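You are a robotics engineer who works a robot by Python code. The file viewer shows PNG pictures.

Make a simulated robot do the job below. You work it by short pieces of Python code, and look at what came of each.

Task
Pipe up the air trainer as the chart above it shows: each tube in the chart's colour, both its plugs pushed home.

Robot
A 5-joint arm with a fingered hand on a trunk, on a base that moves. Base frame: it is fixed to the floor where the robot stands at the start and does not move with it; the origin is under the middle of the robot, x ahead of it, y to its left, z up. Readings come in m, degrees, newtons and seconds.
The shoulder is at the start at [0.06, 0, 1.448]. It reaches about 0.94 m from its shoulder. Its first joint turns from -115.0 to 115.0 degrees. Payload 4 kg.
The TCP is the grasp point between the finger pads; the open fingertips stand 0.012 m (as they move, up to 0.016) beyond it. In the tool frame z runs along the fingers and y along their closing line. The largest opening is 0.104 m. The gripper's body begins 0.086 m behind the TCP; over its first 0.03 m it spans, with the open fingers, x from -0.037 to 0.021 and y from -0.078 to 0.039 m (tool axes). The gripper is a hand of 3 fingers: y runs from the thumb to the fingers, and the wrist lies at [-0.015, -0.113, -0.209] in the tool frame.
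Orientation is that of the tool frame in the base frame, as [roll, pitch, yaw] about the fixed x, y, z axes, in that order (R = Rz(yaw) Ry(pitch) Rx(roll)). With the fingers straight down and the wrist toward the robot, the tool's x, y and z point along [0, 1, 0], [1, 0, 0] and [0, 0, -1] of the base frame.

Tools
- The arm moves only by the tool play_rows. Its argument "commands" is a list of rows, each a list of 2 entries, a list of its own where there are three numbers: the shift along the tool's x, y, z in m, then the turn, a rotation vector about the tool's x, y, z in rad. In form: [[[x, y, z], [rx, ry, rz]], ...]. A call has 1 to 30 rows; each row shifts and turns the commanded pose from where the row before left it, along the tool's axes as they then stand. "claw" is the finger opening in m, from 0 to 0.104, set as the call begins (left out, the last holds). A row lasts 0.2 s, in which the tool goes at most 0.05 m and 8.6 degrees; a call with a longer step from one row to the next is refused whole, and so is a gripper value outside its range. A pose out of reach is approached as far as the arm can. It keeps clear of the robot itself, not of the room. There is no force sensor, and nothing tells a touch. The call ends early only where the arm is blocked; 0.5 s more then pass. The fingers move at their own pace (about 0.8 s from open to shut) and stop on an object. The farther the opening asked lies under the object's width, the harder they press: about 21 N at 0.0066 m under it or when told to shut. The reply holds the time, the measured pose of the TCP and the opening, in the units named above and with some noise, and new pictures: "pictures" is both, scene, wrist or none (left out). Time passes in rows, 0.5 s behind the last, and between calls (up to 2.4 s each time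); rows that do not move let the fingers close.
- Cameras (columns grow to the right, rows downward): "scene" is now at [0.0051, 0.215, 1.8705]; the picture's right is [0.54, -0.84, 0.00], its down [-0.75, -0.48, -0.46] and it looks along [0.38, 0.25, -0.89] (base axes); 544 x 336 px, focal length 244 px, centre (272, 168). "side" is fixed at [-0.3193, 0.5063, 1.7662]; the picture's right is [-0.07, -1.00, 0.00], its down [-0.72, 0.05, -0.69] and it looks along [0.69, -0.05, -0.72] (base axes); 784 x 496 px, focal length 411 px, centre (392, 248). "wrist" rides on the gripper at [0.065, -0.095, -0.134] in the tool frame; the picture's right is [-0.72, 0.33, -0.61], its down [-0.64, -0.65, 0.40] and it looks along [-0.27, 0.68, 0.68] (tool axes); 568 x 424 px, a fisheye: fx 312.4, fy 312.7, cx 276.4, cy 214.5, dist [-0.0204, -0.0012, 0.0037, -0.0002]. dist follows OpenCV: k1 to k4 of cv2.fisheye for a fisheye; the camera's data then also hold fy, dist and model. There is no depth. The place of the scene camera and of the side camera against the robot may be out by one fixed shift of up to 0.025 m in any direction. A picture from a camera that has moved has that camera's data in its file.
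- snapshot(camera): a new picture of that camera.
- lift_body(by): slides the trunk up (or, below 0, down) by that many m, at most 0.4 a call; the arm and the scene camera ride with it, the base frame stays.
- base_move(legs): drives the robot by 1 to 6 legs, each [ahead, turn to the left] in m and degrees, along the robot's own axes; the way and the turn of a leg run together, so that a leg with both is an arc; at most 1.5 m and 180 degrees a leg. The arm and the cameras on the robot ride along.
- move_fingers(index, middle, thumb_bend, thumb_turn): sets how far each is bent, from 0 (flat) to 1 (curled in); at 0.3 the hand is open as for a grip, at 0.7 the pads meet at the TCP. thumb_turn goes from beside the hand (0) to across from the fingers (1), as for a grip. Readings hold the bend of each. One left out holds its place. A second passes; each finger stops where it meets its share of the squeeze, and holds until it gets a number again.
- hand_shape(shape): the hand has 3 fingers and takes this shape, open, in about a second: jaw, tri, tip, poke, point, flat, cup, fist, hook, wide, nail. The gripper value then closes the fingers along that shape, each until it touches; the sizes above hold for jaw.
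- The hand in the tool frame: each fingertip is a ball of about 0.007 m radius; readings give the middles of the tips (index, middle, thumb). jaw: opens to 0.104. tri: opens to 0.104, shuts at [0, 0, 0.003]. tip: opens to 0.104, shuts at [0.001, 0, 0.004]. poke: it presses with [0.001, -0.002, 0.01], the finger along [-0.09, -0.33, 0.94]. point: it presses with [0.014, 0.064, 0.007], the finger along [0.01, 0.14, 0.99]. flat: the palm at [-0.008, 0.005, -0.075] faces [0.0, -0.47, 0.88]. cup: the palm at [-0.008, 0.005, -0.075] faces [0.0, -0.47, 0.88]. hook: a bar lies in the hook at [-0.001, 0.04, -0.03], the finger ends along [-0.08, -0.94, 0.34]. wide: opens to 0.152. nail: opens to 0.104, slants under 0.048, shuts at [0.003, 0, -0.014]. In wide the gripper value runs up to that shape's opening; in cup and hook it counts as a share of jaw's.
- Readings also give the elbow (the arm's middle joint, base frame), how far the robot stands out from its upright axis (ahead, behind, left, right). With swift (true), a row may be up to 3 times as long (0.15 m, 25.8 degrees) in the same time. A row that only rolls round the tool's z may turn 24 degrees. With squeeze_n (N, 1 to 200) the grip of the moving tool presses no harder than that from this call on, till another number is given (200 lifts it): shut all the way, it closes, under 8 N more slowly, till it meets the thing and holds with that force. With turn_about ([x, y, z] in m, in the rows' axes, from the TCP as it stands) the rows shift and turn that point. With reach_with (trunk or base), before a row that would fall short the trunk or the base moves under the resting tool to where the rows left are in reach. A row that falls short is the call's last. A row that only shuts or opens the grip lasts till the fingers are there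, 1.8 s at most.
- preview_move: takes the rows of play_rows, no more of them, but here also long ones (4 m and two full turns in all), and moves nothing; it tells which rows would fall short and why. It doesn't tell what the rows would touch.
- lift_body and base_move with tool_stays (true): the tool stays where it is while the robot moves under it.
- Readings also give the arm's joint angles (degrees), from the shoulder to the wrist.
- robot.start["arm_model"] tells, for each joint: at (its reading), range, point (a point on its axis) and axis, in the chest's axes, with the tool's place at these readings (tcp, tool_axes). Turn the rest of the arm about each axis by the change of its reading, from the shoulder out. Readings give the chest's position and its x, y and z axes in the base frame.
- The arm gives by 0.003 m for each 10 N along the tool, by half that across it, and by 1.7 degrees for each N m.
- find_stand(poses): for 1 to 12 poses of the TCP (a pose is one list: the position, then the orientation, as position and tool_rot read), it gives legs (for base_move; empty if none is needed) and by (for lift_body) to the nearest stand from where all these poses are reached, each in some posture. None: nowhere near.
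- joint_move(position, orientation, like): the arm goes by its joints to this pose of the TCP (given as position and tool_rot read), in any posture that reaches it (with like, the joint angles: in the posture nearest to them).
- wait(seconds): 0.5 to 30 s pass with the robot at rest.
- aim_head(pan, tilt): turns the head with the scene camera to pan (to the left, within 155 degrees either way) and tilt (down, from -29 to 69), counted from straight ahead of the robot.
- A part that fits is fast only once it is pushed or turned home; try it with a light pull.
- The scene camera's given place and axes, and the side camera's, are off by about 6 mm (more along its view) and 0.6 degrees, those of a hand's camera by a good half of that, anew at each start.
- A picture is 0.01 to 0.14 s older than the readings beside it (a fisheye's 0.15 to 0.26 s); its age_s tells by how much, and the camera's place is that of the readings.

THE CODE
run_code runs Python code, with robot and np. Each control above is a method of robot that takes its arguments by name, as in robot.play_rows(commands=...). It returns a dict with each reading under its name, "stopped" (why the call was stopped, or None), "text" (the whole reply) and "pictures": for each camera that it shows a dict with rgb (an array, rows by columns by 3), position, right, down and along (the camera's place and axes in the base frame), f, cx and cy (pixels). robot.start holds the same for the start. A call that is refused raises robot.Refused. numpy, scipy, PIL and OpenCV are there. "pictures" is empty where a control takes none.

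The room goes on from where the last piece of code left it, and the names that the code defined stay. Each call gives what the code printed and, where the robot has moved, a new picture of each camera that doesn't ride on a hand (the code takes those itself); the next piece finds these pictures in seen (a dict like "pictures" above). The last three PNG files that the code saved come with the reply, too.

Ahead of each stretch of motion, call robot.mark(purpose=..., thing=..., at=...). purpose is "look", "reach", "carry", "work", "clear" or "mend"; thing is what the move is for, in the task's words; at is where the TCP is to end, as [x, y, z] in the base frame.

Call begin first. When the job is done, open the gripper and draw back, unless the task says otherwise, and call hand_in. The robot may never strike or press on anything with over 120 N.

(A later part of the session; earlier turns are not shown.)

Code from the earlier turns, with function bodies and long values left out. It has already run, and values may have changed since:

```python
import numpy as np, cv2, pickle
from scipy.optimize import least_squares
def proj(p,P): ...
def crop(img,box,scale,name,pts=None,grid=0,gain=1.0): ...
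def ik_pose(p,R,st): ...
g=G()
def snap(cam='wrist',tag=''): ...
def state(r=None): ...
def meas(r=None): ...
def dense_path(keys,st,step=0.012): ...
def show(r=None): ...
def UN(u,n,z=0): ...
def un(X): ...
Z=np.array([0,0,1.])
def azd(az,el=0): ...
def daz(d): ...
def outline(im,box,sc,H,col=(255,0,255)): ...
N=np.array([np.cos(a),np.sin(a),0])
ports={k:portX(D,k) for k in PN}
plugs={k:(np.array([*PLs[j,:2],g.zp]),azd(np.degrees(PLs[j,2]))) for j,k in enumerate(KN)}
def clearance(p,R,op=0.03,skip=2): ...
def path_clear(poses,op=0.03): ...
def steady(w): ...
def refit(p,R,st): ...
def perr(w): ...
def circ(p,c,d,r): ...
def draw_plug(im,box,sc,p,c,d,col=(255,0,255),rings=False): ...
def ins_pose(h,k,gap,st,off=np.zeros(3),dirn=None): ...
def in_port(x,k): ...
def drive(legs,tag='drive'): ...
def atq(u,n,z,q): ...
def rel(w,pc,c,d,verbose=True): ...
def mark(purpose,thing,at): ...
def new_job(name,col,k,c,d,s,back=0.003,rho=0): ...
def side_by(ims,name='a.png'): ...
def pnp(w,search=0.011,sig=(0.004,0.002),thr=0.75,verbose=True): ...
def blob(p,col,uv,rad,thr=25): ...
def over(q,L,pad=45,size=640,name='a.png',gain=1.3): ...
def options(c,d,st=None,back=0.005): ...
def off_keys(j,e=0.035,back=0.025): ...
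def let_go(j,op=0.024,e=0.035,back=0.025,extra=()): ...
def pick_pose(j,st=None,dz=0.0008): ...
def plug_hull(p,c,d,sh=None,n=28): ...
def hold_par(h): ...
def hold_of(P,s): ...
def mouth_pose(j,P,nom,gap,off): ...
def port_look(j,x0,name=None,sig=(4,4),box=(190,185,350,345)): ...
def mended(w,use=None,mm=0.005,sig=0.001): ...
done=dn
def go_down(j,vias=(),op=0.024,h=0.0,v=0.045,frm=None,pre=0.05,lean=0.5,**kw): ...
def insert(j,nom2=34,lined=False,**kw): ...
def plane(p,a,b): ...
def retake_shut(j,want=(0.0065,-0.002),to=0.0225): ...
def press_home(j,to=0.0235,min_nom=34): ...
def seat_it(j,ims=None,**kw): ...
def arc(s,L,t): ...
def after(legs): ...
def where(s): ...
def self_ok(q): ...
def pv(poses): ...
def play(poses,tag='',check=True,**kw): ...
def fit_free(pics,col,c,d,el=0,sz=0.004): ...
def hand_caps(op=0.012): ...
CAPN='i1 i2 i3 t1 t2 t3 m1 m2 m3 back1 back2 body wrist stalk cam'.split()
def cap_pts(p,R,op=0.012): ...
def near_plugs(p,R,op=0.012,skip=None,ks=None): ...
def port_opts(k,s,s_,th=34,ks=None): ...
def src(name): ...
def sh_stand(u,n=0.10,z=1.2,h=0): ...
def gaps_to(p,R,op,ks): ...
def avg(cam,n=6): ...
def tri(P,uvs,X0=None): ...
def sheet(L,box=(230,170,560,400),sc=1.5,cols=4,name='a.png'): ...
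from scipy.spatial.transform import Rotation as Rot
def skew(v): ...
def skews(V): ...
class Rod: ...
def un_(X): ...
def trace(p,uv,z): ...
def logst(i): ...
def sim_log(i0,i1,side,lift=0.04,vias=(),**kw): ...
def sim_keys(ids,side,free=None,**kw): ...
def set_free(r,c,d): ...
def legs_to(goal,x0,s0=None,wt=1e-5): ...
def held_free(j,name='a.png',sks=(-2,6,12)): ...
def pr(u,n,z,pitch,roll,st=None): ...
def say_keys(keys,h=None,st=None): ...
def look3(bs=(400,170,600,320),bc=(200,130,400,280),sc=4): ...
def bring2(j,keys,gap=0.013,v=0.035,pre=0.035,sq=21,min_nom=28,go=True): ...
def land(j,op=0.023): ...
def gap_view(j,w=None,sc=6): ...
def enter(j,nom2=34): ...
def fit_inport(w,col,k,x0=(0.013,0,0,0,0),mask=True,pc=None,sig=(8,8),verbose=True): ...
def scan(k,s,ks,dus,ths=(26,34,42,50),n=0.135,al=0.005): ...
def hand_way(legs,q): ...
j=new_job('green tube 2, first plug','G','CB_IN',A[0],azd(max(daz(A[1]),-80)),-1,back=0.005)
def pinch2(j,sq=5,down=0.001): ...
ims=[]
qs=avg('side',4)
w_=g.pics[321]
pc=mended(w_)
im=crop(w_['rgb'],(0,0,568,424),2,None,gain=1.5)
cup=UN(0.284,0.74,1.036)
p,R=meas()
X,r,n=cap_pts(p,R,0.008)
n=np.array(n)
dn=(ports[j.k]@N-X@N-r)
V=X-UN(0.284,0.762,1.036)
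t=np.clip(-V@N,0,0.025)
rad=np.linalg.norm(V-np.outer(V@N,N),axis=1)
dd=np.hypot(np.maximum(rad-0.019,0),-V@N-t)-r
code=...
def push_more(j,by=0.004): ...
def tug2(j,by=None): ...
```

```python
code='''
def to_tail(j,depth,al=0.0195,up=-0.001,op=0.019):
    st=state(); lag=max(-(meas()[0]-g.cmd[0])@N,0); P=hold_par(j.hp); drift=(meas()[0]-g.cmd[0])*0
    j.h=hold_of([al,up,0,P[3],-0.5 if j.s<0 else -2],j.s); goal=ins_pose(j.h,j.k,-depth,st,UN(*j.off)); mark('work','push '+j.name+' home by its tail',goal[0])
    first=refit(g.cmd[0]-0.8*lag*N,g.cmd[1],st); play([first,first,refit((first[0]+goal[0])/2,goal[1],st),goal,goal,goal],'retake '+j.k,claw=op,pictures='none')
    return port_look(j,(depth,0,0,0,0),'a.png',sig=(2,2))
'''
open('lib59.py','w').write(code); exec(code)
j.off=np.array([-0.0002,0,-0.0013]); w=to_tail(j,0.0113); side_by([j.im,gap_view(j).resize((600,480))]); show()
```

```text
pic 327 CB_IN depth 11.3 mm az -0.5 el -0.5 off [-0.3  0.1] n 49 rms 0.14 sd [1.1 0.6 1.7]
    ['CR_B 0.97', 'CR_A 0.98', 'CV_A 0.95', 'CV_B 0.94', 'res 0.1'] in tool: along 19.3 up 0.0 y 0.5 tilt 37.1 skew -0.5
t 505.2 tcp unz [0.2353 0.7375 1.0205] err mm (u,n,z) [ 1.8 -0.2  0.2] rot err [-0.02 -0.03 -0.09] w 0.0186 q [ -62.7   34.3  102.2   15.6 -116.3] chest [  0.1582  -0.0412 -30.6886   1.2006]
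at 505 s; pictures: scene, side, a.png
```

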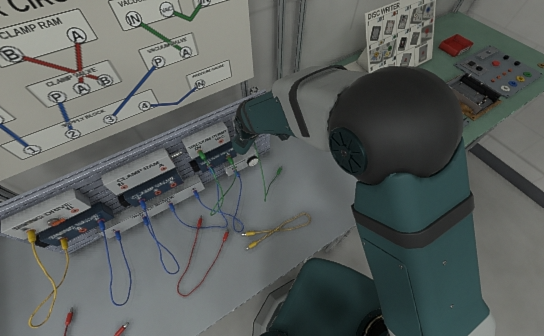

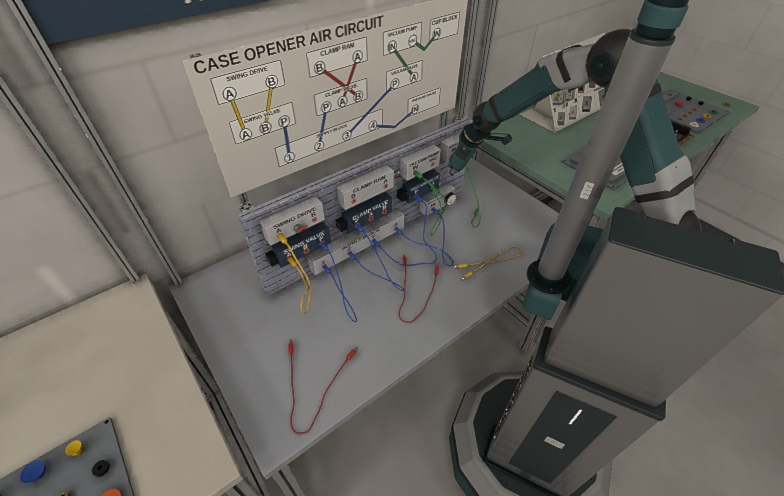

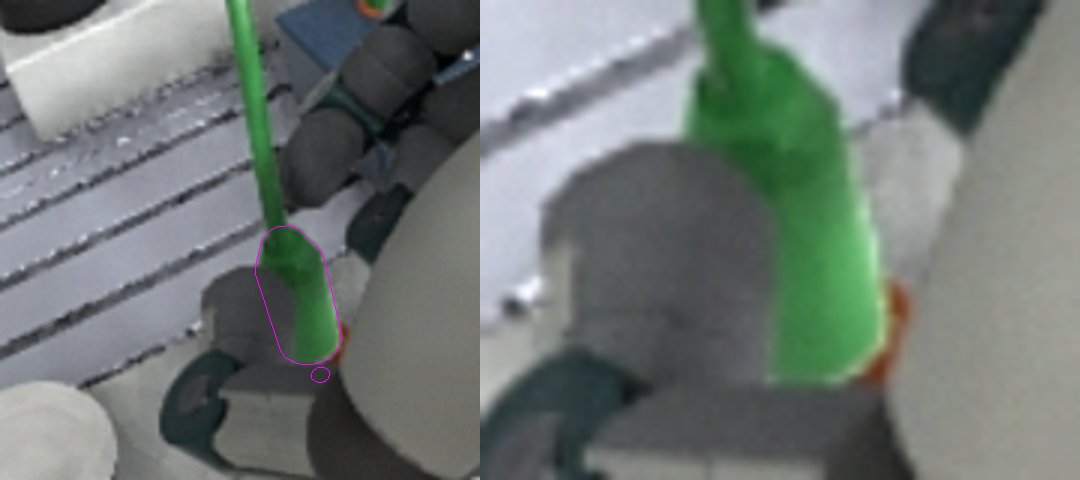

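```python
play([g.cmd],'shut '+j.k,claw=0.0,squeeze_n=21,pictures='none'); print(g.last['grip_width'],g.last['fingertips'])
st=state(); p,R=g.cmd; poses=[(p,R)]+[refit(p+N*x,R,st) for x in (0.002,0.0045,0.007,0.0095,0.012,0.012,0.012)]
play(poses,'push '+j.k,pictures='none'); print('   behind cmd %.1f mm, w %.4f'%(-1e3*(meas()[0]-g.cmd[0])@N,g.last['grip_width']),g.last['fingertips'])
port_look(j,(0.0135,0,0,0,0),sig=(2,2)); side_by([j.im,gap_view(j).resize((600,480))])
```

```text
0.0019 [[0.0061, 0.0047, -0.0149], [-0.0088, -0.0046, -0.053], [0.0026, -0.0098, -0.0159]]
   behind cmd 9.9 mm, w 0.0018 [[0.0044, 0.0043, -0.0151], [-0.0092, -0.0016, -0.0589], [0.0042, -0.0091, -0.0169]]
plug not found
    ['CR_B 0.97', 'CR_A 0.98', 'CV_A 0.96', 'CV_B 0.95', 'res 0.1'] in tool: along 19.7 up 0.5 y -1.4 tilt 36.3 skew -0.7
at 509 s; pictures: scene, side, a.png
```

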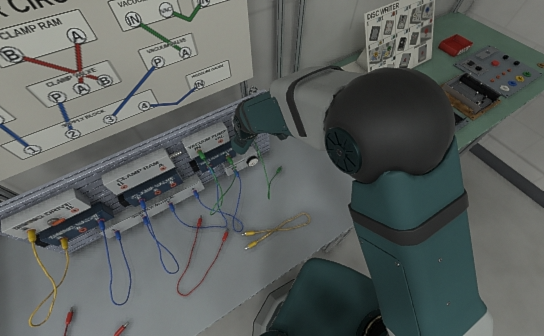

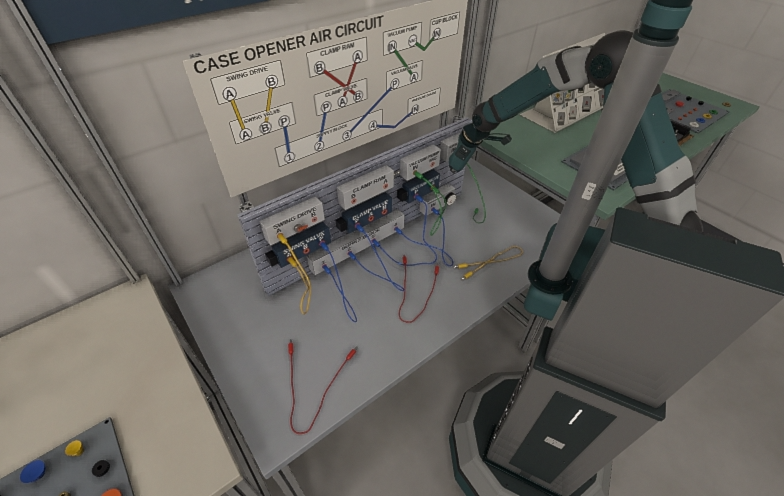

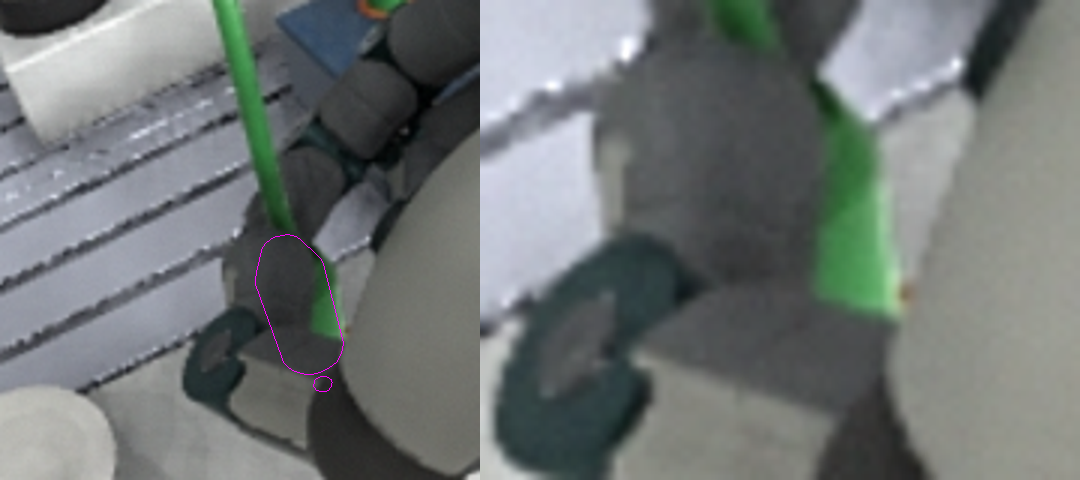

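```python
st=state(); lag=-(meas()[0]-g.cmd[0])@N; first=refit(g.cmd[0]-lag*N,g.cmd[1],st); j.h=hold_of([0.005,-0.0015,0,36,-0.5],-1); goal=ins_pose(j.h,j.k,-0.014,st,UN(*j.off)); mark('work','light pull on '+j.name,goal[0])
play([first,first,first,refit((first[0]+goal[0])/2,goal[1],st),goal,goal,goal],'retake '+j.k,claw=0.02,pictures='none')
port_look(j,(0.013,0,0,0,0),sig=(2,2)); side_by([j.im,gap_view(j).resize((600,480))]); show()
```

```text
pic 329 CB_IN depth 13.7 mm az -1.8 el -0.7 off [-0.2 -0.1] n 91 rms 0.17 sd [0.6 0.4 0.8]
    ['CR_B 0.97', 'CR_A 0.98', 'CV_A 0.96', 'CV_B 0.96', 'res 0.1'] in tool: along 4.4 up -0.7 y 0.5 tilt 37.5 skew -1.3
t 510.7 tcp unz [0.2322 0.7563 1.0216] err mm (u,n,z) [-0.9  1.5  1. ] rot err [ 0.04  0.12 -0.19] w 0.0202 q [ -62.8   36.6   97.8   18.1 -115.7] chest [  0.157   -0.0424 -30.6837   1.199 ]
at 511 s; pictures: scene, side, a.png
```

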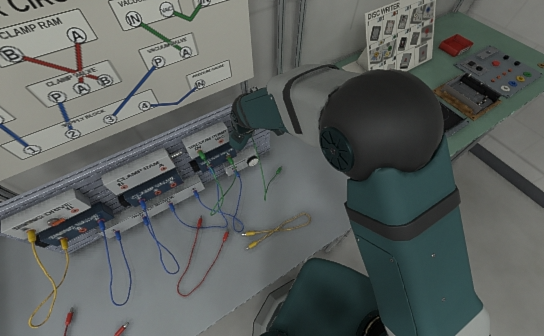

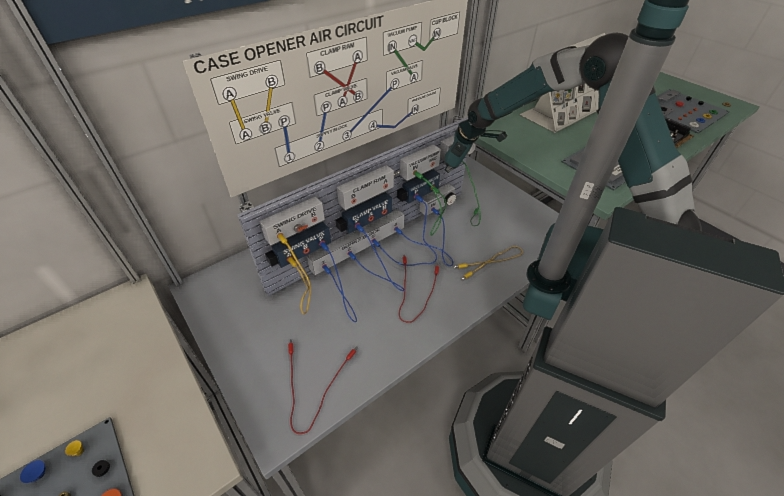

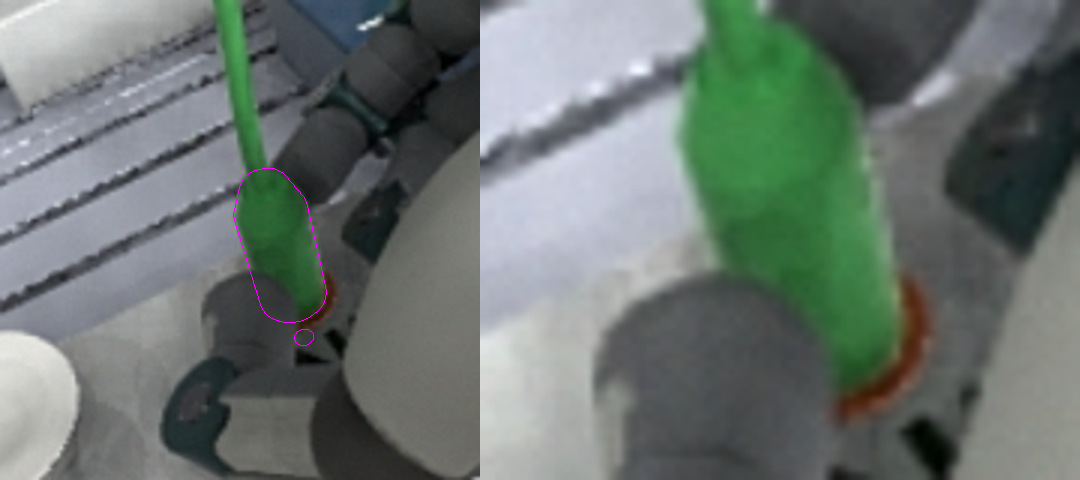

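```python
play([g.cmd],'shut '+j.k,claw=0.0,squeeze_n=15,pictures='none'); tug2(j,0.004); 
if j.xi[0]>0.013: done[j.k]=j.col
w=j.w; pc=mended(w); qs=avg('side',4); qc=avg('scene',4); Qs,_=pnp(qs,search=0.02,sig=(0.012,0.01),thr=0.5,verbose=False); Qc,_=pnp(qc,search=0.02,sig=(0.012,0.01),thr=0.45,verbose=False)
X,e=tri([Qs,Qc],[blob(Qs,'G',np.array((476,212.)),5),blob(Qc,'G',np.array((278,172.)),4)]); print(un(X),e)
B=fit_free([Qs,Qc,pc],'G',X,azd(-35),el=-10); plugs['G1b']=B
side_by([over(Qs,[B],pad=35,size=520,name=None),over(Qc,[B],pad=35,size=520,name=None),over(pc,[B],pad=60,size=520,name=None)]); options(B[0],azd(daz(B[1])))
```

```text
ahead of cmd 3.0 mm, w 0.0066 [[0.0048, 0.0091, -0.0128], [-0.0087, -0.0016, -0.0584], [0.0022, -0.0125, -0.0147]]
pic 330 CB_IN depth 13.9 mm az 1.1 el -0.5 off [-0.   0.1] n 69 rms 0.15 sd [0.5 0.5 1.4]
    ['CR_B 0.97', 'CR_A 0.98', 'CV_A 0.95', 'CV_B 0.96', 'res 0.0'] in tool: along 5.9 up -1.1 y 0.1 tilt 35.4 skew 0.7
[0.3119 0.6941 0.7909] 0.14877557830340038
free fit [0.3162 0.6983 0.7878] az -59.2 el -13.5 [15, 18, 70] rms 0.33 sd [0.4 0.1 1.3 0.7 2.4]
  s -1 tilt 44.7 [-52.  69. 105. -49. -59.] [0.005 3.    0.024 4.   ]
at 514 s; pictures: scene, side, a.png
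```

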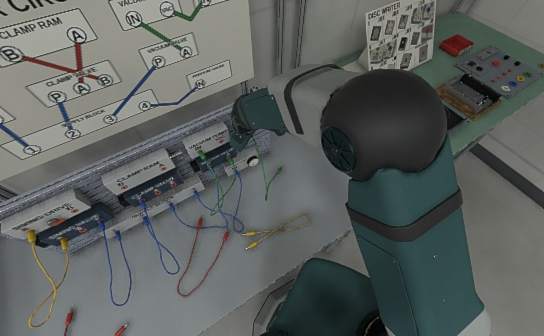

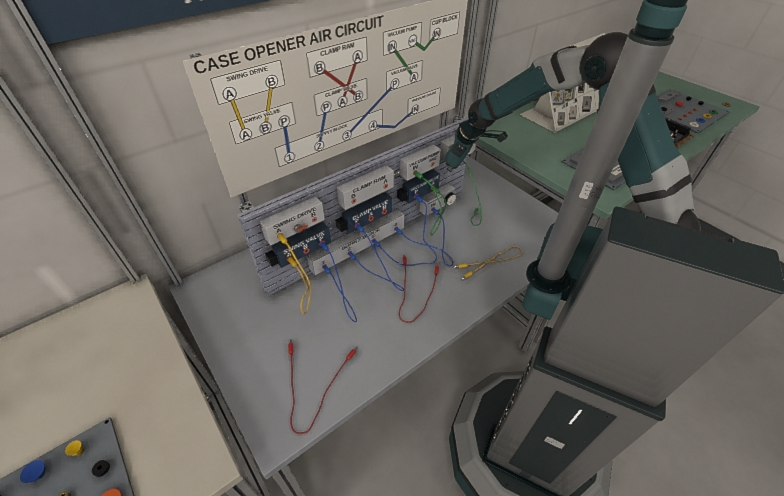

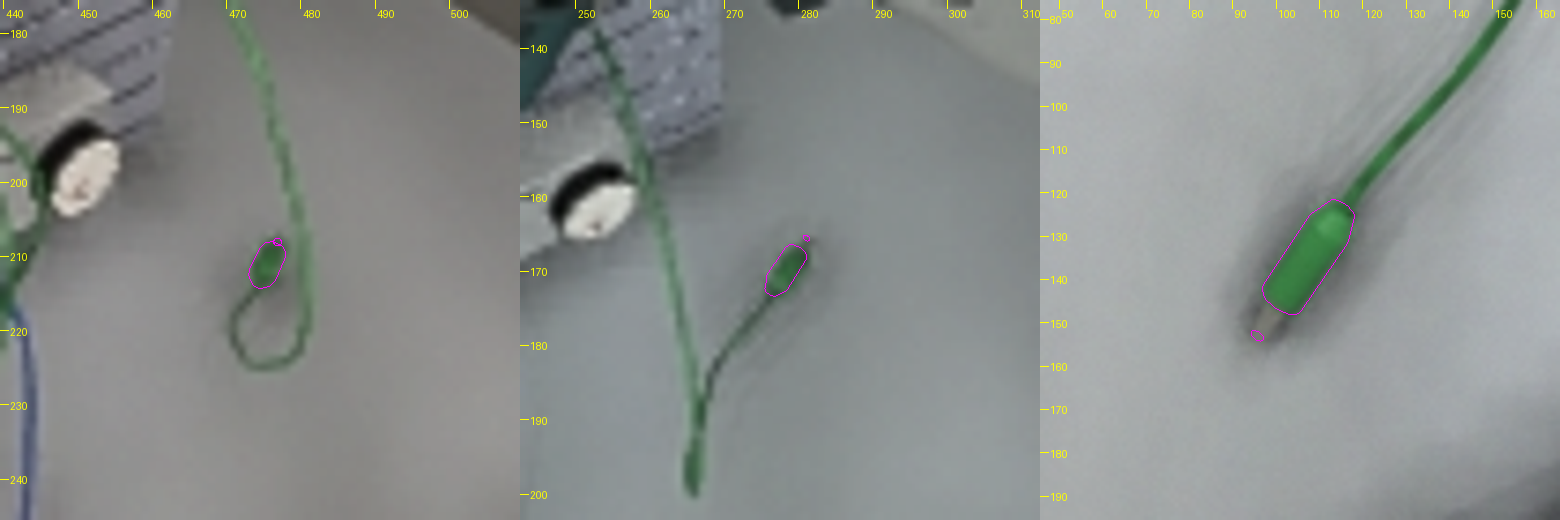

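```python
code='''
def trace3(P,uvA,uvB,n=24):
    """a tube seen in two pictures, each given as a polyline that starts and ends at the same places"""
    from scipy.interpolate import splprep,splev
    D=[np.array(splev(np.linspace(0,1,300),splprep((np.array(u,float)-0.5).T,s=0,k=2)[0])).T for u in(uvA,uvB)]
    X=np.array([tri(P,[D[0][i],D[1][i]],UN(0,0.6,0.85))[0] for i in np.linspace(0,299,n).astype(int)]); e0,e1=X[0].copy(),X[-1].copy()
    def f(x):
        Y=np.vstack([e0,x.reshape(-1,3),e1]); r=[np.linalg.norm(proj(p,Y)[:,None]-d[None],axis=2).min(1)/0.4 for p,d in zip(P,D)]; L=np.linalg.norm(np.diff(Y,axis=0),axis=1)
        return np.r_[r[0],r[1],(L-L.mean())/0.002,(np.diff(Y,2,axis=0)/0.008).ravel()]
    x=least_squares(f,X[1:-1].ravel(),x_scale=1e-3,max_nfev=60).x; Y=np.vstack([e0,x.reshape(-1,3),e1]); print('length %.3f'%np.linalg.norm(np.diff(Y,axis=0),axis=1).sum()); return Y
def tube_gap(p,R,op,Y):
    X,r,n=cap_pts(p,R,op); Yd=np.vstack([a+np.outer(np.linspace(0,1,5),b-a) for a,b in zip(Y,Y[1:])]); dd=np.linalg.norm(X[:,None]-Yd[None],axis=2)-r[:,None]-0.002; i,k=np.unravel_index(dd.argmin(),dd.shape); return '%s %.0f at %s'%(CAPN[n[i]],dd.min()*1e3,np.round(un(Yd[k]),2))
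'''
open('lib60.py','w').write(code); exec(code)
for nm,a,b in(('apex',(475,225),(265.5,200)),):
    X,e=tri([Qs,Qc],[np.array(a)-.5,np.array(b)-.5]); print(nm,un(X),e)
Y=trace3([Qs,Qc],[(474.3,214.3),(471,218.5),(471.3,222.7),(475,225),(479,223),(480.5,217),(479.3,203),(475.5,188),(472,179.5)],[(276,173.5),(271,179.5),(267.5,185.5),(265.7,193),(265.5,200),(266.3,192),(264.3,177),(258.5,153),(252.5,138)],16); print(np.round(un_(Y),3))
for u,az in((0.177,-62),(0.26,-59),(0.32,-55)):
    s_=sh_stand(u,0.133,h=-55); jj=new_job('x','G','VP_VAC',B[0]*[1,1,0]+Z*g.zp,azd(az),-1,back=0.0055); p,R,q=pick_pose(jj,s_); print(u,az,'%.0f'%jj.th,np.round(q),tube_gap(p,R,0.023,Y[2:]),np.array(clearance(p,R,0.023)))
```

```text
apex [0.1838 0.5877 0.8762] 0.9228526631903833
length 0.419
[[0.297 0.689 0.792]
 [0.274 0.677 0.806]
 [0.25  0.662 0.817]
 [0.229 0.645 0.828]
 [0.212 0.625 0.841]
 [0.199 0.604 0.857]
 [0.19  0.588 0.879]
 [0.19  0.584 0.907]
 [0.196 0.593 0.932]
 [0.201 0.608 0.954]
 [0.204 0.623 0.974]
 [0.207 0.638 0.992]
 [0.215 0.659 1.   ]
 [0.226 0.672 0.984]
 [0.239 0.691 0.969]
 [0.253 0.726 0.968]]
0.177 -62 40 [-43.  68. 103. -43. -54.] back1 19 at [0.25 0.66 0.82] [0.004 3.    0.022 4.   ]
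0.26 -59 32 [-51.  66. 105. -38. -47.] back1 26 at [0.25 0.66 0.82] [0.004 3.    0.022 4.   ]
0.32 -55 30 [-56.  65. 105. -36. -44.] back1 27 at [0.25 0.66 0.82] [0.005 3.    0.024 6.   ]
at 514 s; pictures: none, as the robot has not moved
```

```python
Y2_=np.vstack([Y[1:12],UN(0.215,0.665,1.008),UN(0.223,0.70,1.024),UN(0.227,0.73,1.028)])
jp=j; j=new_job('green tube 2, second plug','G','VP_VAC',B[0]*[1,1,0]+Z*g.zp,azd(-62),-1,back=0.006); st=state(); p,R,q=pick_pose(j)
K=off_keys(jp); q0=ik_pose(*K[-1],st)[0]; vias=[(0.26,0.695,1.075,0.2),(0.35,0.68,0.98,0.7),(0.345,0.685,0.88,1.0)]
keys=K+[atq(u,n,z,q0+f*(q-q0)) for u,n,z,f in vias]+[refit(p+Z*0.055,R,st),refit(p+Z*0.03,R,st)]; P_=dense_path(keys,st,0.02); print(path_clear(P_,0.023)); print([tube_gap(*a,0.023,Y2_) for a in P_[::3]])
```

```text
min clearance table 0.034 panel 0.006
['t1 12 at [0.23 0.73 1.03]', 'i1 15 at [0.23 0.73 1.03]', 'i1 18 at [0.23 0.73 1.03]', 'i1 22 at [0.23 0.72 1.03]', 'i1 23 at [0.22 0.72 1.03]', 'i1 22 at [0.22 0.71 1.02]', 'i2 22 at [0.22 0.7  1.02]', 'i2 15 at [0.22 0.7  1.02]', 'i3 5 at [0.22 0.7  1.02]', 'i3 10 at [0.22 0.7  1.02]', 'i3 17 at [0.22 0.7  1.02]', 'back1 23 at [0.22 0.69 1.02]', 'back1 38 at [0.22 0.68 1.02]', 'back1 45 at [0.22 0.66 1.01]', 'back1 50 at [0.21 0.65 1.  ]', 'body 51 at [0.2  0.62 0.97]', 'wrist 43 at [0.2  0.62 0.97]', 'wrist 35 at [0.2  0.61 0.96]', 'wrist 31 at [0.2  0.61 0.95]']
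at 514 s; pictures: none, as the robot has not moved
```

```python
vias[0]=(0.255,0.695,1.085,0.2); w=go_down(j,vias=vias,frm=jp,op=0.023,h=0.03,pre=0.025,lean=0.0)
r_=fit_free([j.pc,Qs,Qc],'G',B[0],azd(-59),el=-13,sz=0.002)
```

```text
tilt 39.8 q [-52.  68. 104. -44. -54.] clear [0.004 3.    0.022 4.   ]
19 min clearance table 0.034 panel 0.006
pic 339 off cmd mm [ 0.6 -0.1  1.4] deg [-0.15  0.15 -0.13]
ports ['res 0.0'] true-read mm [ 0.4 -0.2  0.7]
plug [0.318  0.7039 0.7868] az -70.5 n 107 rms 0.70 moved [1.8 5.6 0. ]
in tool: along 8.6 up -33.0 y 4.8 tilt 39.6 skew -8.4
free fit [0.3164 0.6987 0.79  ] az -58.9 el -10.0 [109, 16, 18] rms 0.32 sd [0.7 0.1 0.4 0.5 0.4]
at 518 s; pictures: scene, side, a.png
```

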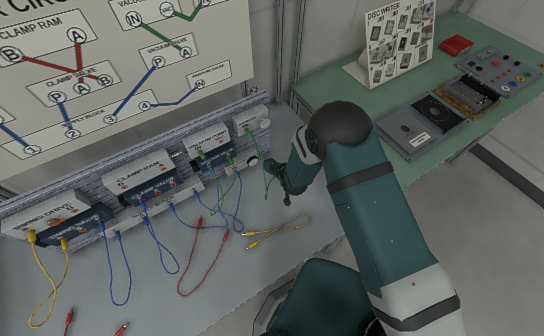

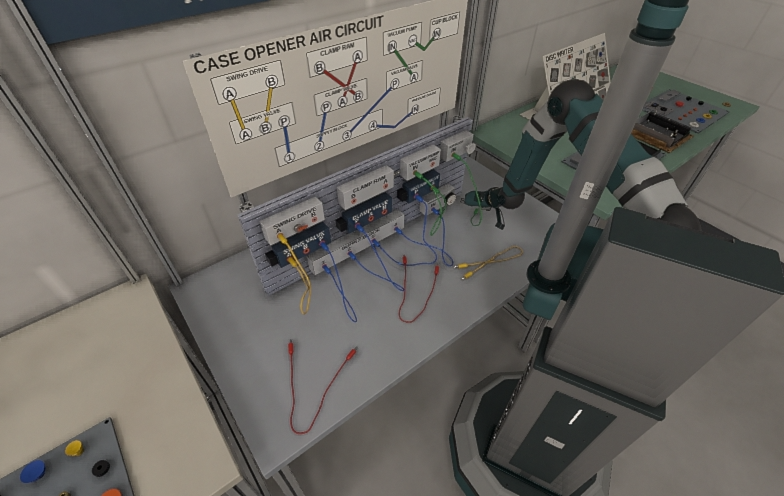

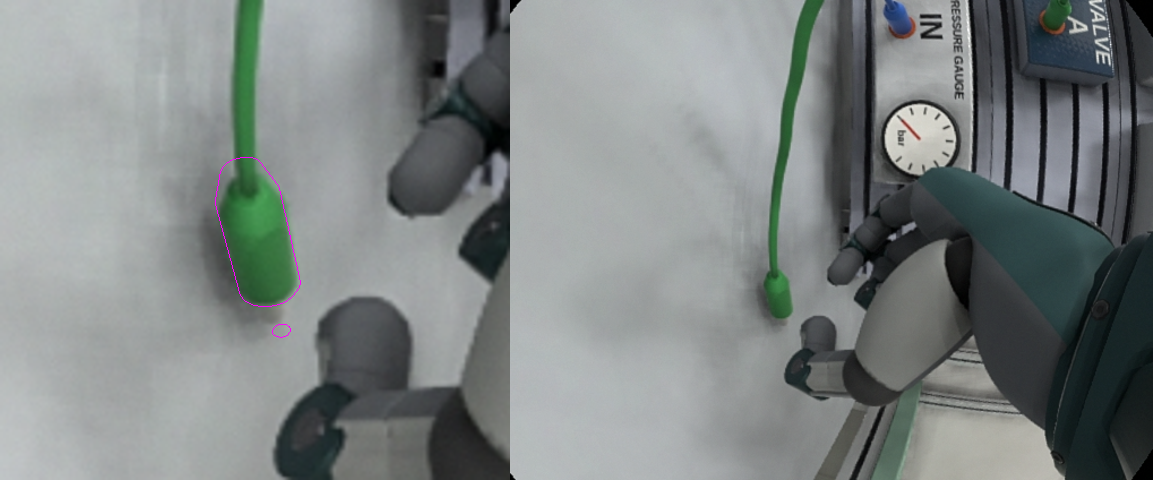

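```python
j.c=r_[0]*[1,1,0]+Z*(g.zp+0.002); j.d=azd(-65); j.back=0.0065; w=land(j)
r2=fit_free([j.pc,Qs,Qc],'G',r_[0],azd(-59),el=-10,sz=0.002); j.rel=rel(j.w,j.pc,*r2)
box=(210,190,370,350); im=crop(w['rgb'],box,4,None,gain=1.4); draw_plug(im,box,4,j.pc,*r2); im.save('a.png')
```

```text
tilt 35.3 [-52.  67. 103. -39. -50.]
pic 340 off cmd mm [-0.8  0.7  0.4] deg [-0.1   0.05  0.12]
ports ['res 0.0'] true-read mm [ 0.4 -0.2  0.7]
plug [0.3178 0.7039 0.7868] az -68.8 n 59 rms 0.65 moved [ 1.5  5.2 -2. ]
in tool: along 9.9 up -3.9 y 3.5 tilt 35.2 skew -3.9
free fit [0.3157 0.6974 0.7899] az -59.2 el -9.5 [67, 16, 19] rms 0.37 sd [0.8 0.1 0.3 0.6 0.3]
in tool: along 5.3 up 0.1 y -1.5 tilt 44.8 skew 5.6
at 520 s; pictures: scene, side, a.png
```

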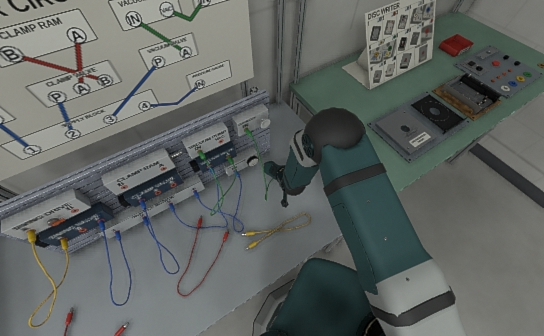

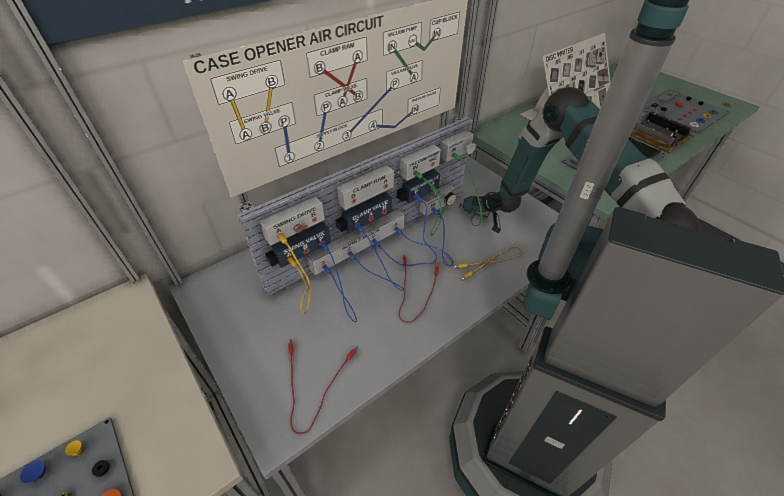

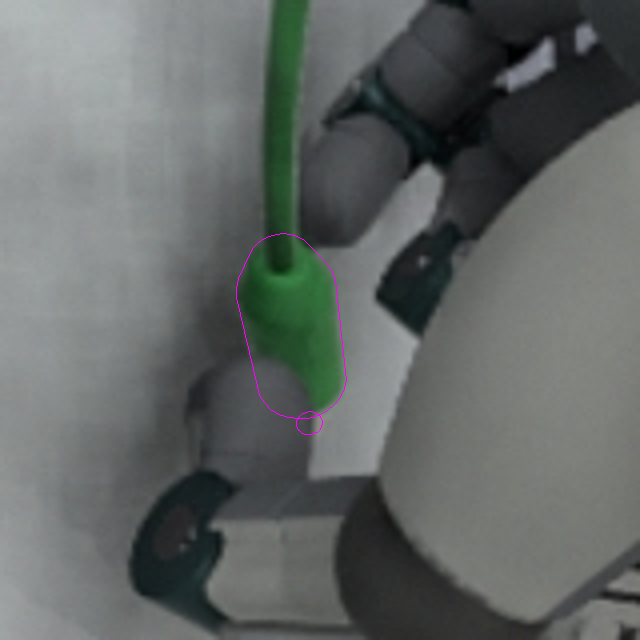

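```python
play([refit(g.cmd[0]-0.001*j.d,g.cmd[1],state())],'close '+j.name,claw=0.0,squeeze_n=5,pictures='none'); print(g.last['grip_width'])
if g.last['grip_width']>0.0175: play([g.cmd],'close '+j.name,pictures='none')
j.h=hold_of([0.0055,-0.001,0,38,0],-1); st=state(); q0=ik_pose(*g.cmd,st)[0]; P=hold_par(j.h); g.off=np.array([-0.0003,0,-0.0012]); goal=mouth_pose(j,P,P[3],0.013,g.off); q1=ik_pose(*goal,st)[0]
K=[refit(g.cmd[0]+Z*0.04,g.cmd[1],st)]+[atq(u,n,z,q0+f*(q1-q0)) for u,n,z,f in ((0.335,0.675,0.90,0.15),(0.315,0.65,1.03,0.45),(0.225,0.635,1.085,0.8),(0.15,0.655,1.045,1.0))]
w=bring2(j,K,pre=0.03,sq=15); print(near_plugs(*ins_pose(j.h,j.k,-0.014,st),0.008))
```

```text
0.0091
21 min clearance table 0.019 panel 0.021
t 526.1 tcp unz [0.1448 0.7284 1.0198] err mm (u,n,z) [-1.1  0.7 -0.4] rot err [0.06 0.02 0.08] w 0.0064 q [ -71.2   32.9  105.    12.4 -107.4] chest [  0.1578  -0.0415 -30.6837   1.1997]
held: along 7.4 up 1.4 y -0.0 tilt 43.9 skew -0.3 n 61 rms 0.21 w 0.0064
   pic 341 tip-port mm [ -0.3 -10.2  -1.2] cmd [  0.5 -11.2  -1.8] az -4.0 el -4.3 ['SD_B 0.94', 'CR_B 0.97', 'CV_A 0.97', 'res 0.1'] true-read [ 0.4 -0.1  1.1]
['VP_IN plug m3 5', 'VP_IN tube m3 2 @49']
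at 526 s; pictures: scene, side, a.png
```

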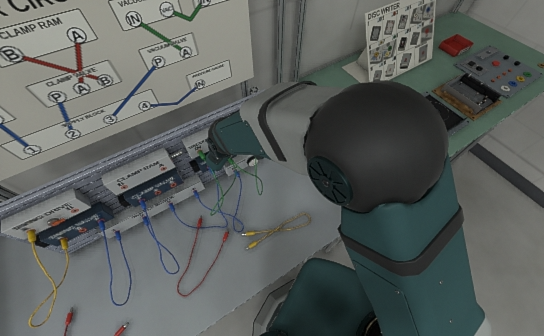

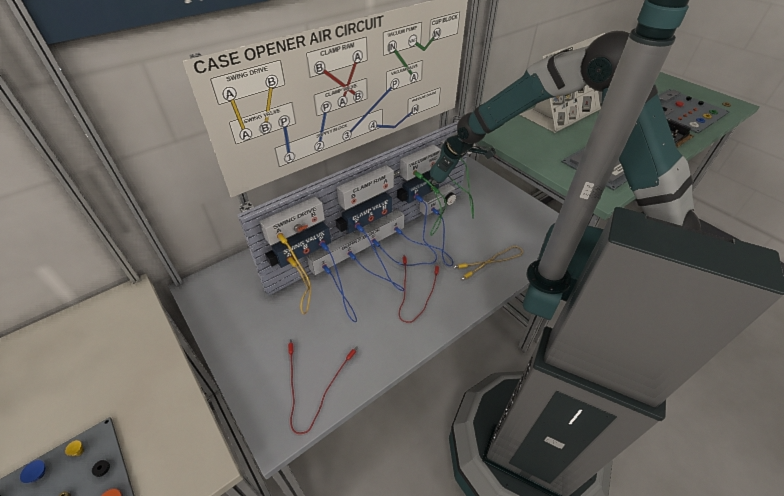

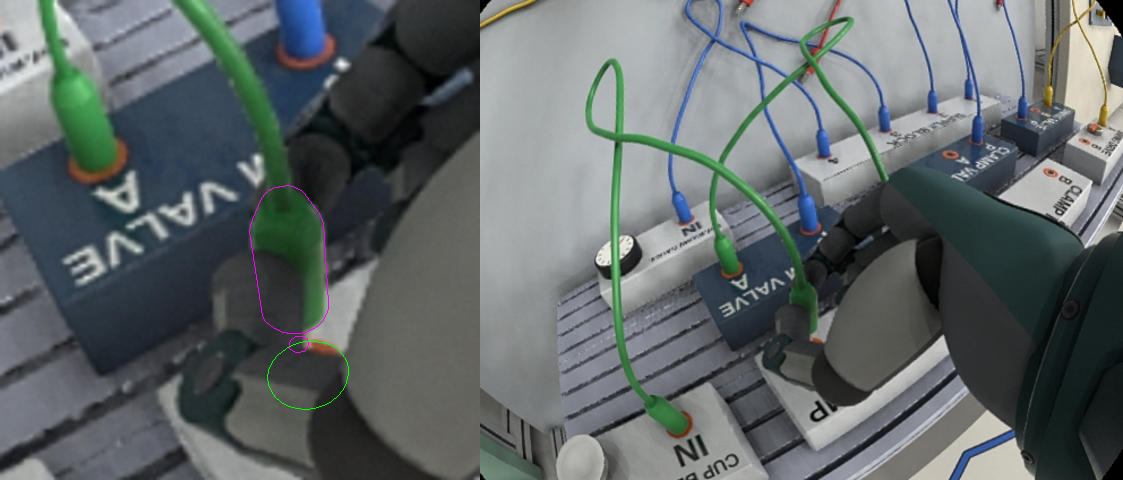

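```python
ok=insert(j,nom2=40,min_nom=30); print(ok,g.last['fingertips'])
```

```text
min clearance table 0.221 panel 0.030
held: along 7.1 up 1.4 y 0.0 tilt 44.4 skew -0.5 n 54 rms 0.17 w 0.0064
   pic 342 tip-port mm [ 1.2 -3.3 -0.2] cmd [ 0.9 -4.2 -0.7] az -0.5 el -0.4 ['SD_B 0.85', 'CR_B 0.98', 'CV_A 0.97', 'res 0.5'] true-read [ 0.6 -0.4  0.4]
off [-0.1  0.  -0.5]
min clearance table 0.221 panel 0.022
pic 343 VP_VAC depth 3.0 mm az -0.9 el 1.3 off [-0.1  0. ] n 51 rms 0.14 sd [0.5 0.6 1.1]
    ['SD_B 0.81', 'CR_B 0.98', 'CV_A 0.96', 'CV_B 0.70', 'res 0.5'] in tool: along 7.2 up 1.3 y -0.4 tilt 44.1 skew -2.1
pic 344 VP_VAC depth 7.1 mm az -2.8 el -2.1 off [-0.5  0.3] n 50 rms 0.23 sd [0.6 1.  1.4]
    ['SD_B 0.86', 'CR_B 0.97', 'CV_A 0.96', 'CV_B 0.97', 'res 0.3'] in tool: along 6.2 up 3.2 y -0.1 tilt 47.9 skew -1.2
off [ 0.9  0.  -0.9]
   behind cmd 5.8 mm, w 0.0072
pic 345 VP_VAC depth 13.7 mm az 0.2 el -0.6 off [ 0.5 -0. ] n 50 rms 0.17 sd [0.6 0.8 1.3]
    ['SD_B 0.89', 'CR_B 0.97', 'CV_A 0.96', 'CV_B 0.90', 'res 0.2'] in tool: along 2.6 up 4.9 y 0.1 tilt 48.3 skew -0.8
   ahead of cmd 2.2 mm, w 0.0034
pic 346 VP_VAC depth 13.7 mm az 1.4 el -2.3 off [0.  0.2] n 40 rms 0.19 sd [0.7 0.9 1.5]
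    ['SD_B 0.88', 'CR_B 0.97', 'CV_A 0.96', 'CV_B 0.96', 'res 0.3'] in tool: along 6.1 up 4.9 y 0.3 tilt 48.6 skew 1.4
HOME VP_VAC
True [[0.0038, 0.0073, -0.0132], [-0.0076, -0.0029, -0.0586], [0.0019, -0.0122, -0.0167]]
at 534 s; pictures: scene, side, a.png
```

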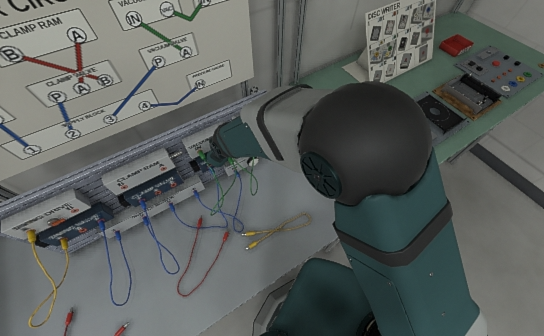

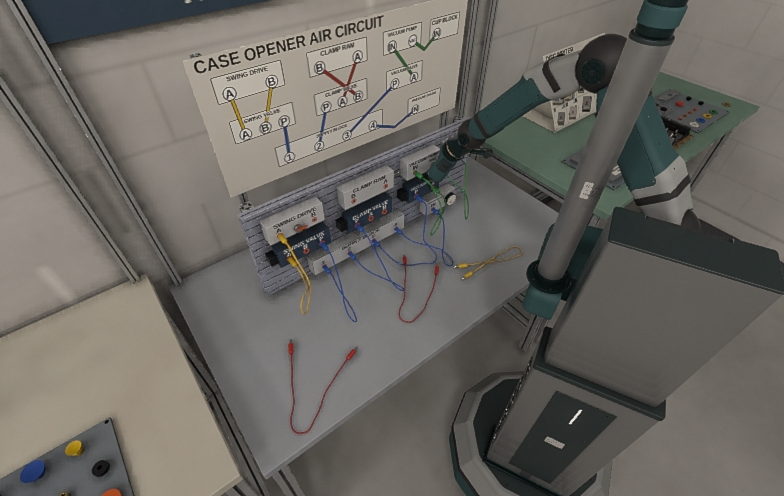

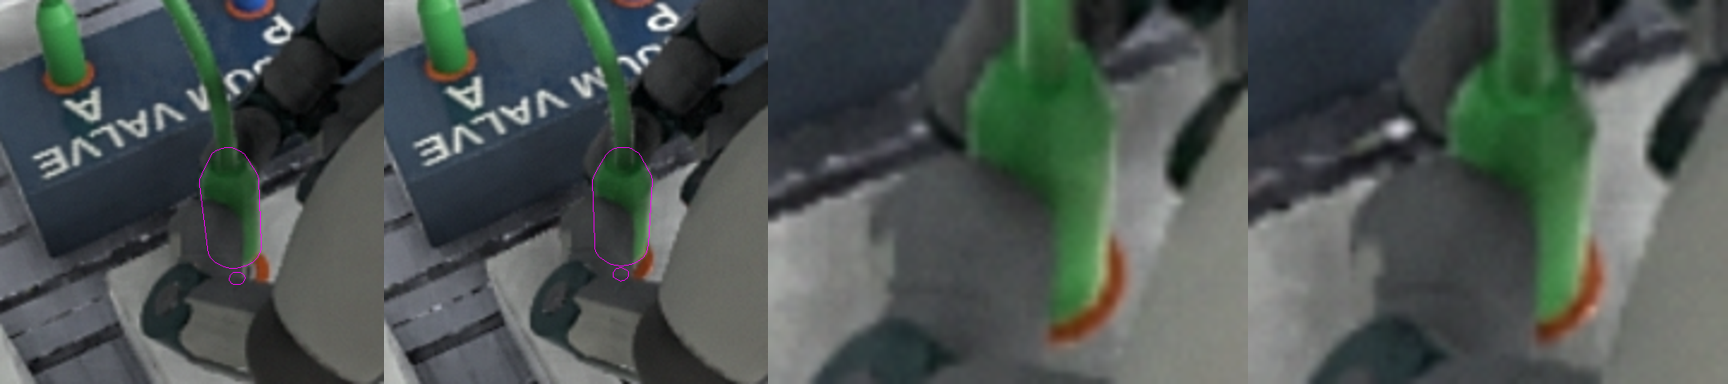

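```python
legs=legs_to(sh_stand(0.065,0.025,h=-32),[[-0.05,25],[-0.12,10]]); s1=after(legs)
for nm,P in (('R2b',plugs['R2b']),('free 95',(UN(-0.24,0.46,g.zp),azd(95))),('free 70',(UN(-0.2,0.48,g.zp),azd(70)))): print(' ',nm,end=''); options(*P,s1)
port_opts('CR_A',-1,s1); port_opts('CV_A',1,s1,36,list(done)+['CR_A'])
K=[pr(*a,st=s1) for a in ((0.0,0.57,0.90,135,-62),(-0.03,0.54,1.13,122,-95),(-0.08,0.53,1.27,112,-112),(-0.29,0.50,1.26,108,-115),(-0.16,0.54,1.13,122,-112),(-0.06,0.64,1.05,142,-108))]; say_keys(K,hold_of([0.005,-0.004,0,32,0],-1),s1)
st=state(); hold=pr(0.33,0.625,1.09,135,-65); mid=pr(0.165,0.655,1.10,144,-100); say_keys(off_keys(j)+[mid,hold]); hand_way(legs,ik_pose(*hold,st)[0])
```

```text
[[0.012, 26.4], [-0.174, 6.1]] base [ 0.033 -0.026] heading -32 shoulder [0.065 0.025]
   [(0.13, 0.11, -58.0), (0.13, 0.11, -51.0), (0.13, 0.11, -45.0), (0.13, 0.12, -38.0), (0.11, 0.08, -37.0), (0.08, 0.05, -35.0), (0.06, 0.01, -33.0), (0.03, -0.03, -32.0)]
  R2b  s -1 tilt 31.3 [-38.  66. 104. -37. -45.] [0.006 3.    0.132 6.   ]
  free 95  s 1 tilt 21.9 [-63.  64. 111. -38.  34.] [0.006 3.    0.241 4.   ]
  free 70  s 1 tilt 52.3 [-58.  75. 113. -69.  65.] [-0.001  7.     0.234  4.   ]
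   CR_A s -1 rho -37 [ -43.   58.   57.   38. -100.] [0.229 2.    0.004 7.   ] [] | open []
   CV_A s 1 rho 49 [-43.  63.  68.  21. 126.] [0.124 6.    0.01  3.   ] ['CR_A tube body -16 @89'] | open ['CR_A tube body -16 @89']
   [0.   0.57 0.9 ] q [-41.  44. 119. -28. -62.] az -34 el 7
   [-0.03  0.54  1.13] q [-46.   9. 135. -22. -95.] az -2 el 31
   [-0.08  0.53  1.27] q [ -52.   -6.  133.  -15. -112.] az 22 el 43
   [-0.29  0.5   1.26] q [ -72.    6.  124.  -22. -115.] az 46 el 47
   [-0.16  0.54  1.13] q [ -59.   14.  129.  -22. -112.] az 29 el 33
   [-0.06  0.64  1.05] q [ -47.   32.  104.    6. -108.] az 13 el 13
   [0.149 0.756 1.019] q [ -71.   35.  105.    4. -117.]
   [0.136 0.752 1.032] q [ -72.   33.  106.    6. -116.]
   [0.125 0.731 1.044] q [ -73.   29.  110.    6. -114.]
   [0.165 0.655 1.1  ] q [ -70.   13.  123.    9. -100.]
   [0.33  0.625 1.09 ] q [-50.  12. 127.  -5. -65.]
(0.27 0.65 | 0.13 0.11 -58) (0.21 0.66 | 0.13 0.11 -51) (0.15 0.67 | 0.13 0.11 -45) (0.09 0.67 | 0.13 0.12 -38) (0.05 0.63 | 0.11 0.08 -37) (0.01 0.60 | 0.08 0.05 -35) (-0.03 0.56 | 0.06 0.01 -33) (-0.07 0.52 | 0.03 -0.03 -32)
at 534 s; pictures: none, as the robot has not moved
```

```python
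jn=new_job('red tube 1, first plug','R','CR_A',plugs['R2b'][0],azd(-45),-1,back=0.0065)
hold=pr(0.31,0.605,1.09,135,-62)
w=let_go(j,extra=[mid,hold])
mark('reach',jn.name,pick_pose(jn,after(legs))[0]); r=drive(legs); show()
w=steady(snap()); print(perr(w)); pc=mended(w,mm=0.014,sig=0.006); print(pc['seen'],np.round(1e3*un(pc['shift']),1))
im=crop(w['rgb'],(0,0,568,424),2,None,gain=1.3)
for k in('R2a','R2b'): draw_plug(im,(0,0,568,424),2,pc,*plugs[k])
im.save('a.png'); crop(j.w['rgb'],(0,0,568,424),1.6,None,gain=1.3).save('b.png')
```

```text
let go 15 min clearance table 0.214 panel 0.012
base [ 0.0287 -0.0291] -32.11131696025913 shoulder [0.0606 0.0218 1.1987] tcp [-0.0812  0.49    1.0895]
t 541.1 tcp unz [-0.0805  0.4912  1.0891] err mm (u,n,z) [ 0.7  1.1 -0.4] rot err [-0.14  0.05  0.07] w 0.0255 q [-51.7   9.2 131.7  -6.  -61.9] chest [-0.0082 -0.04    1.6847  1.1987]
pic 349 off cmd mm [0.6 1.1 0.2] deg [-0.1  -0.09  0.05]
['CV_A 0.97', 'CV_B 0.97', 'res 0.1'] [-1.1 -1.2  0.1]
at 541 s; pictures: scene, side, a.png, b.png
```

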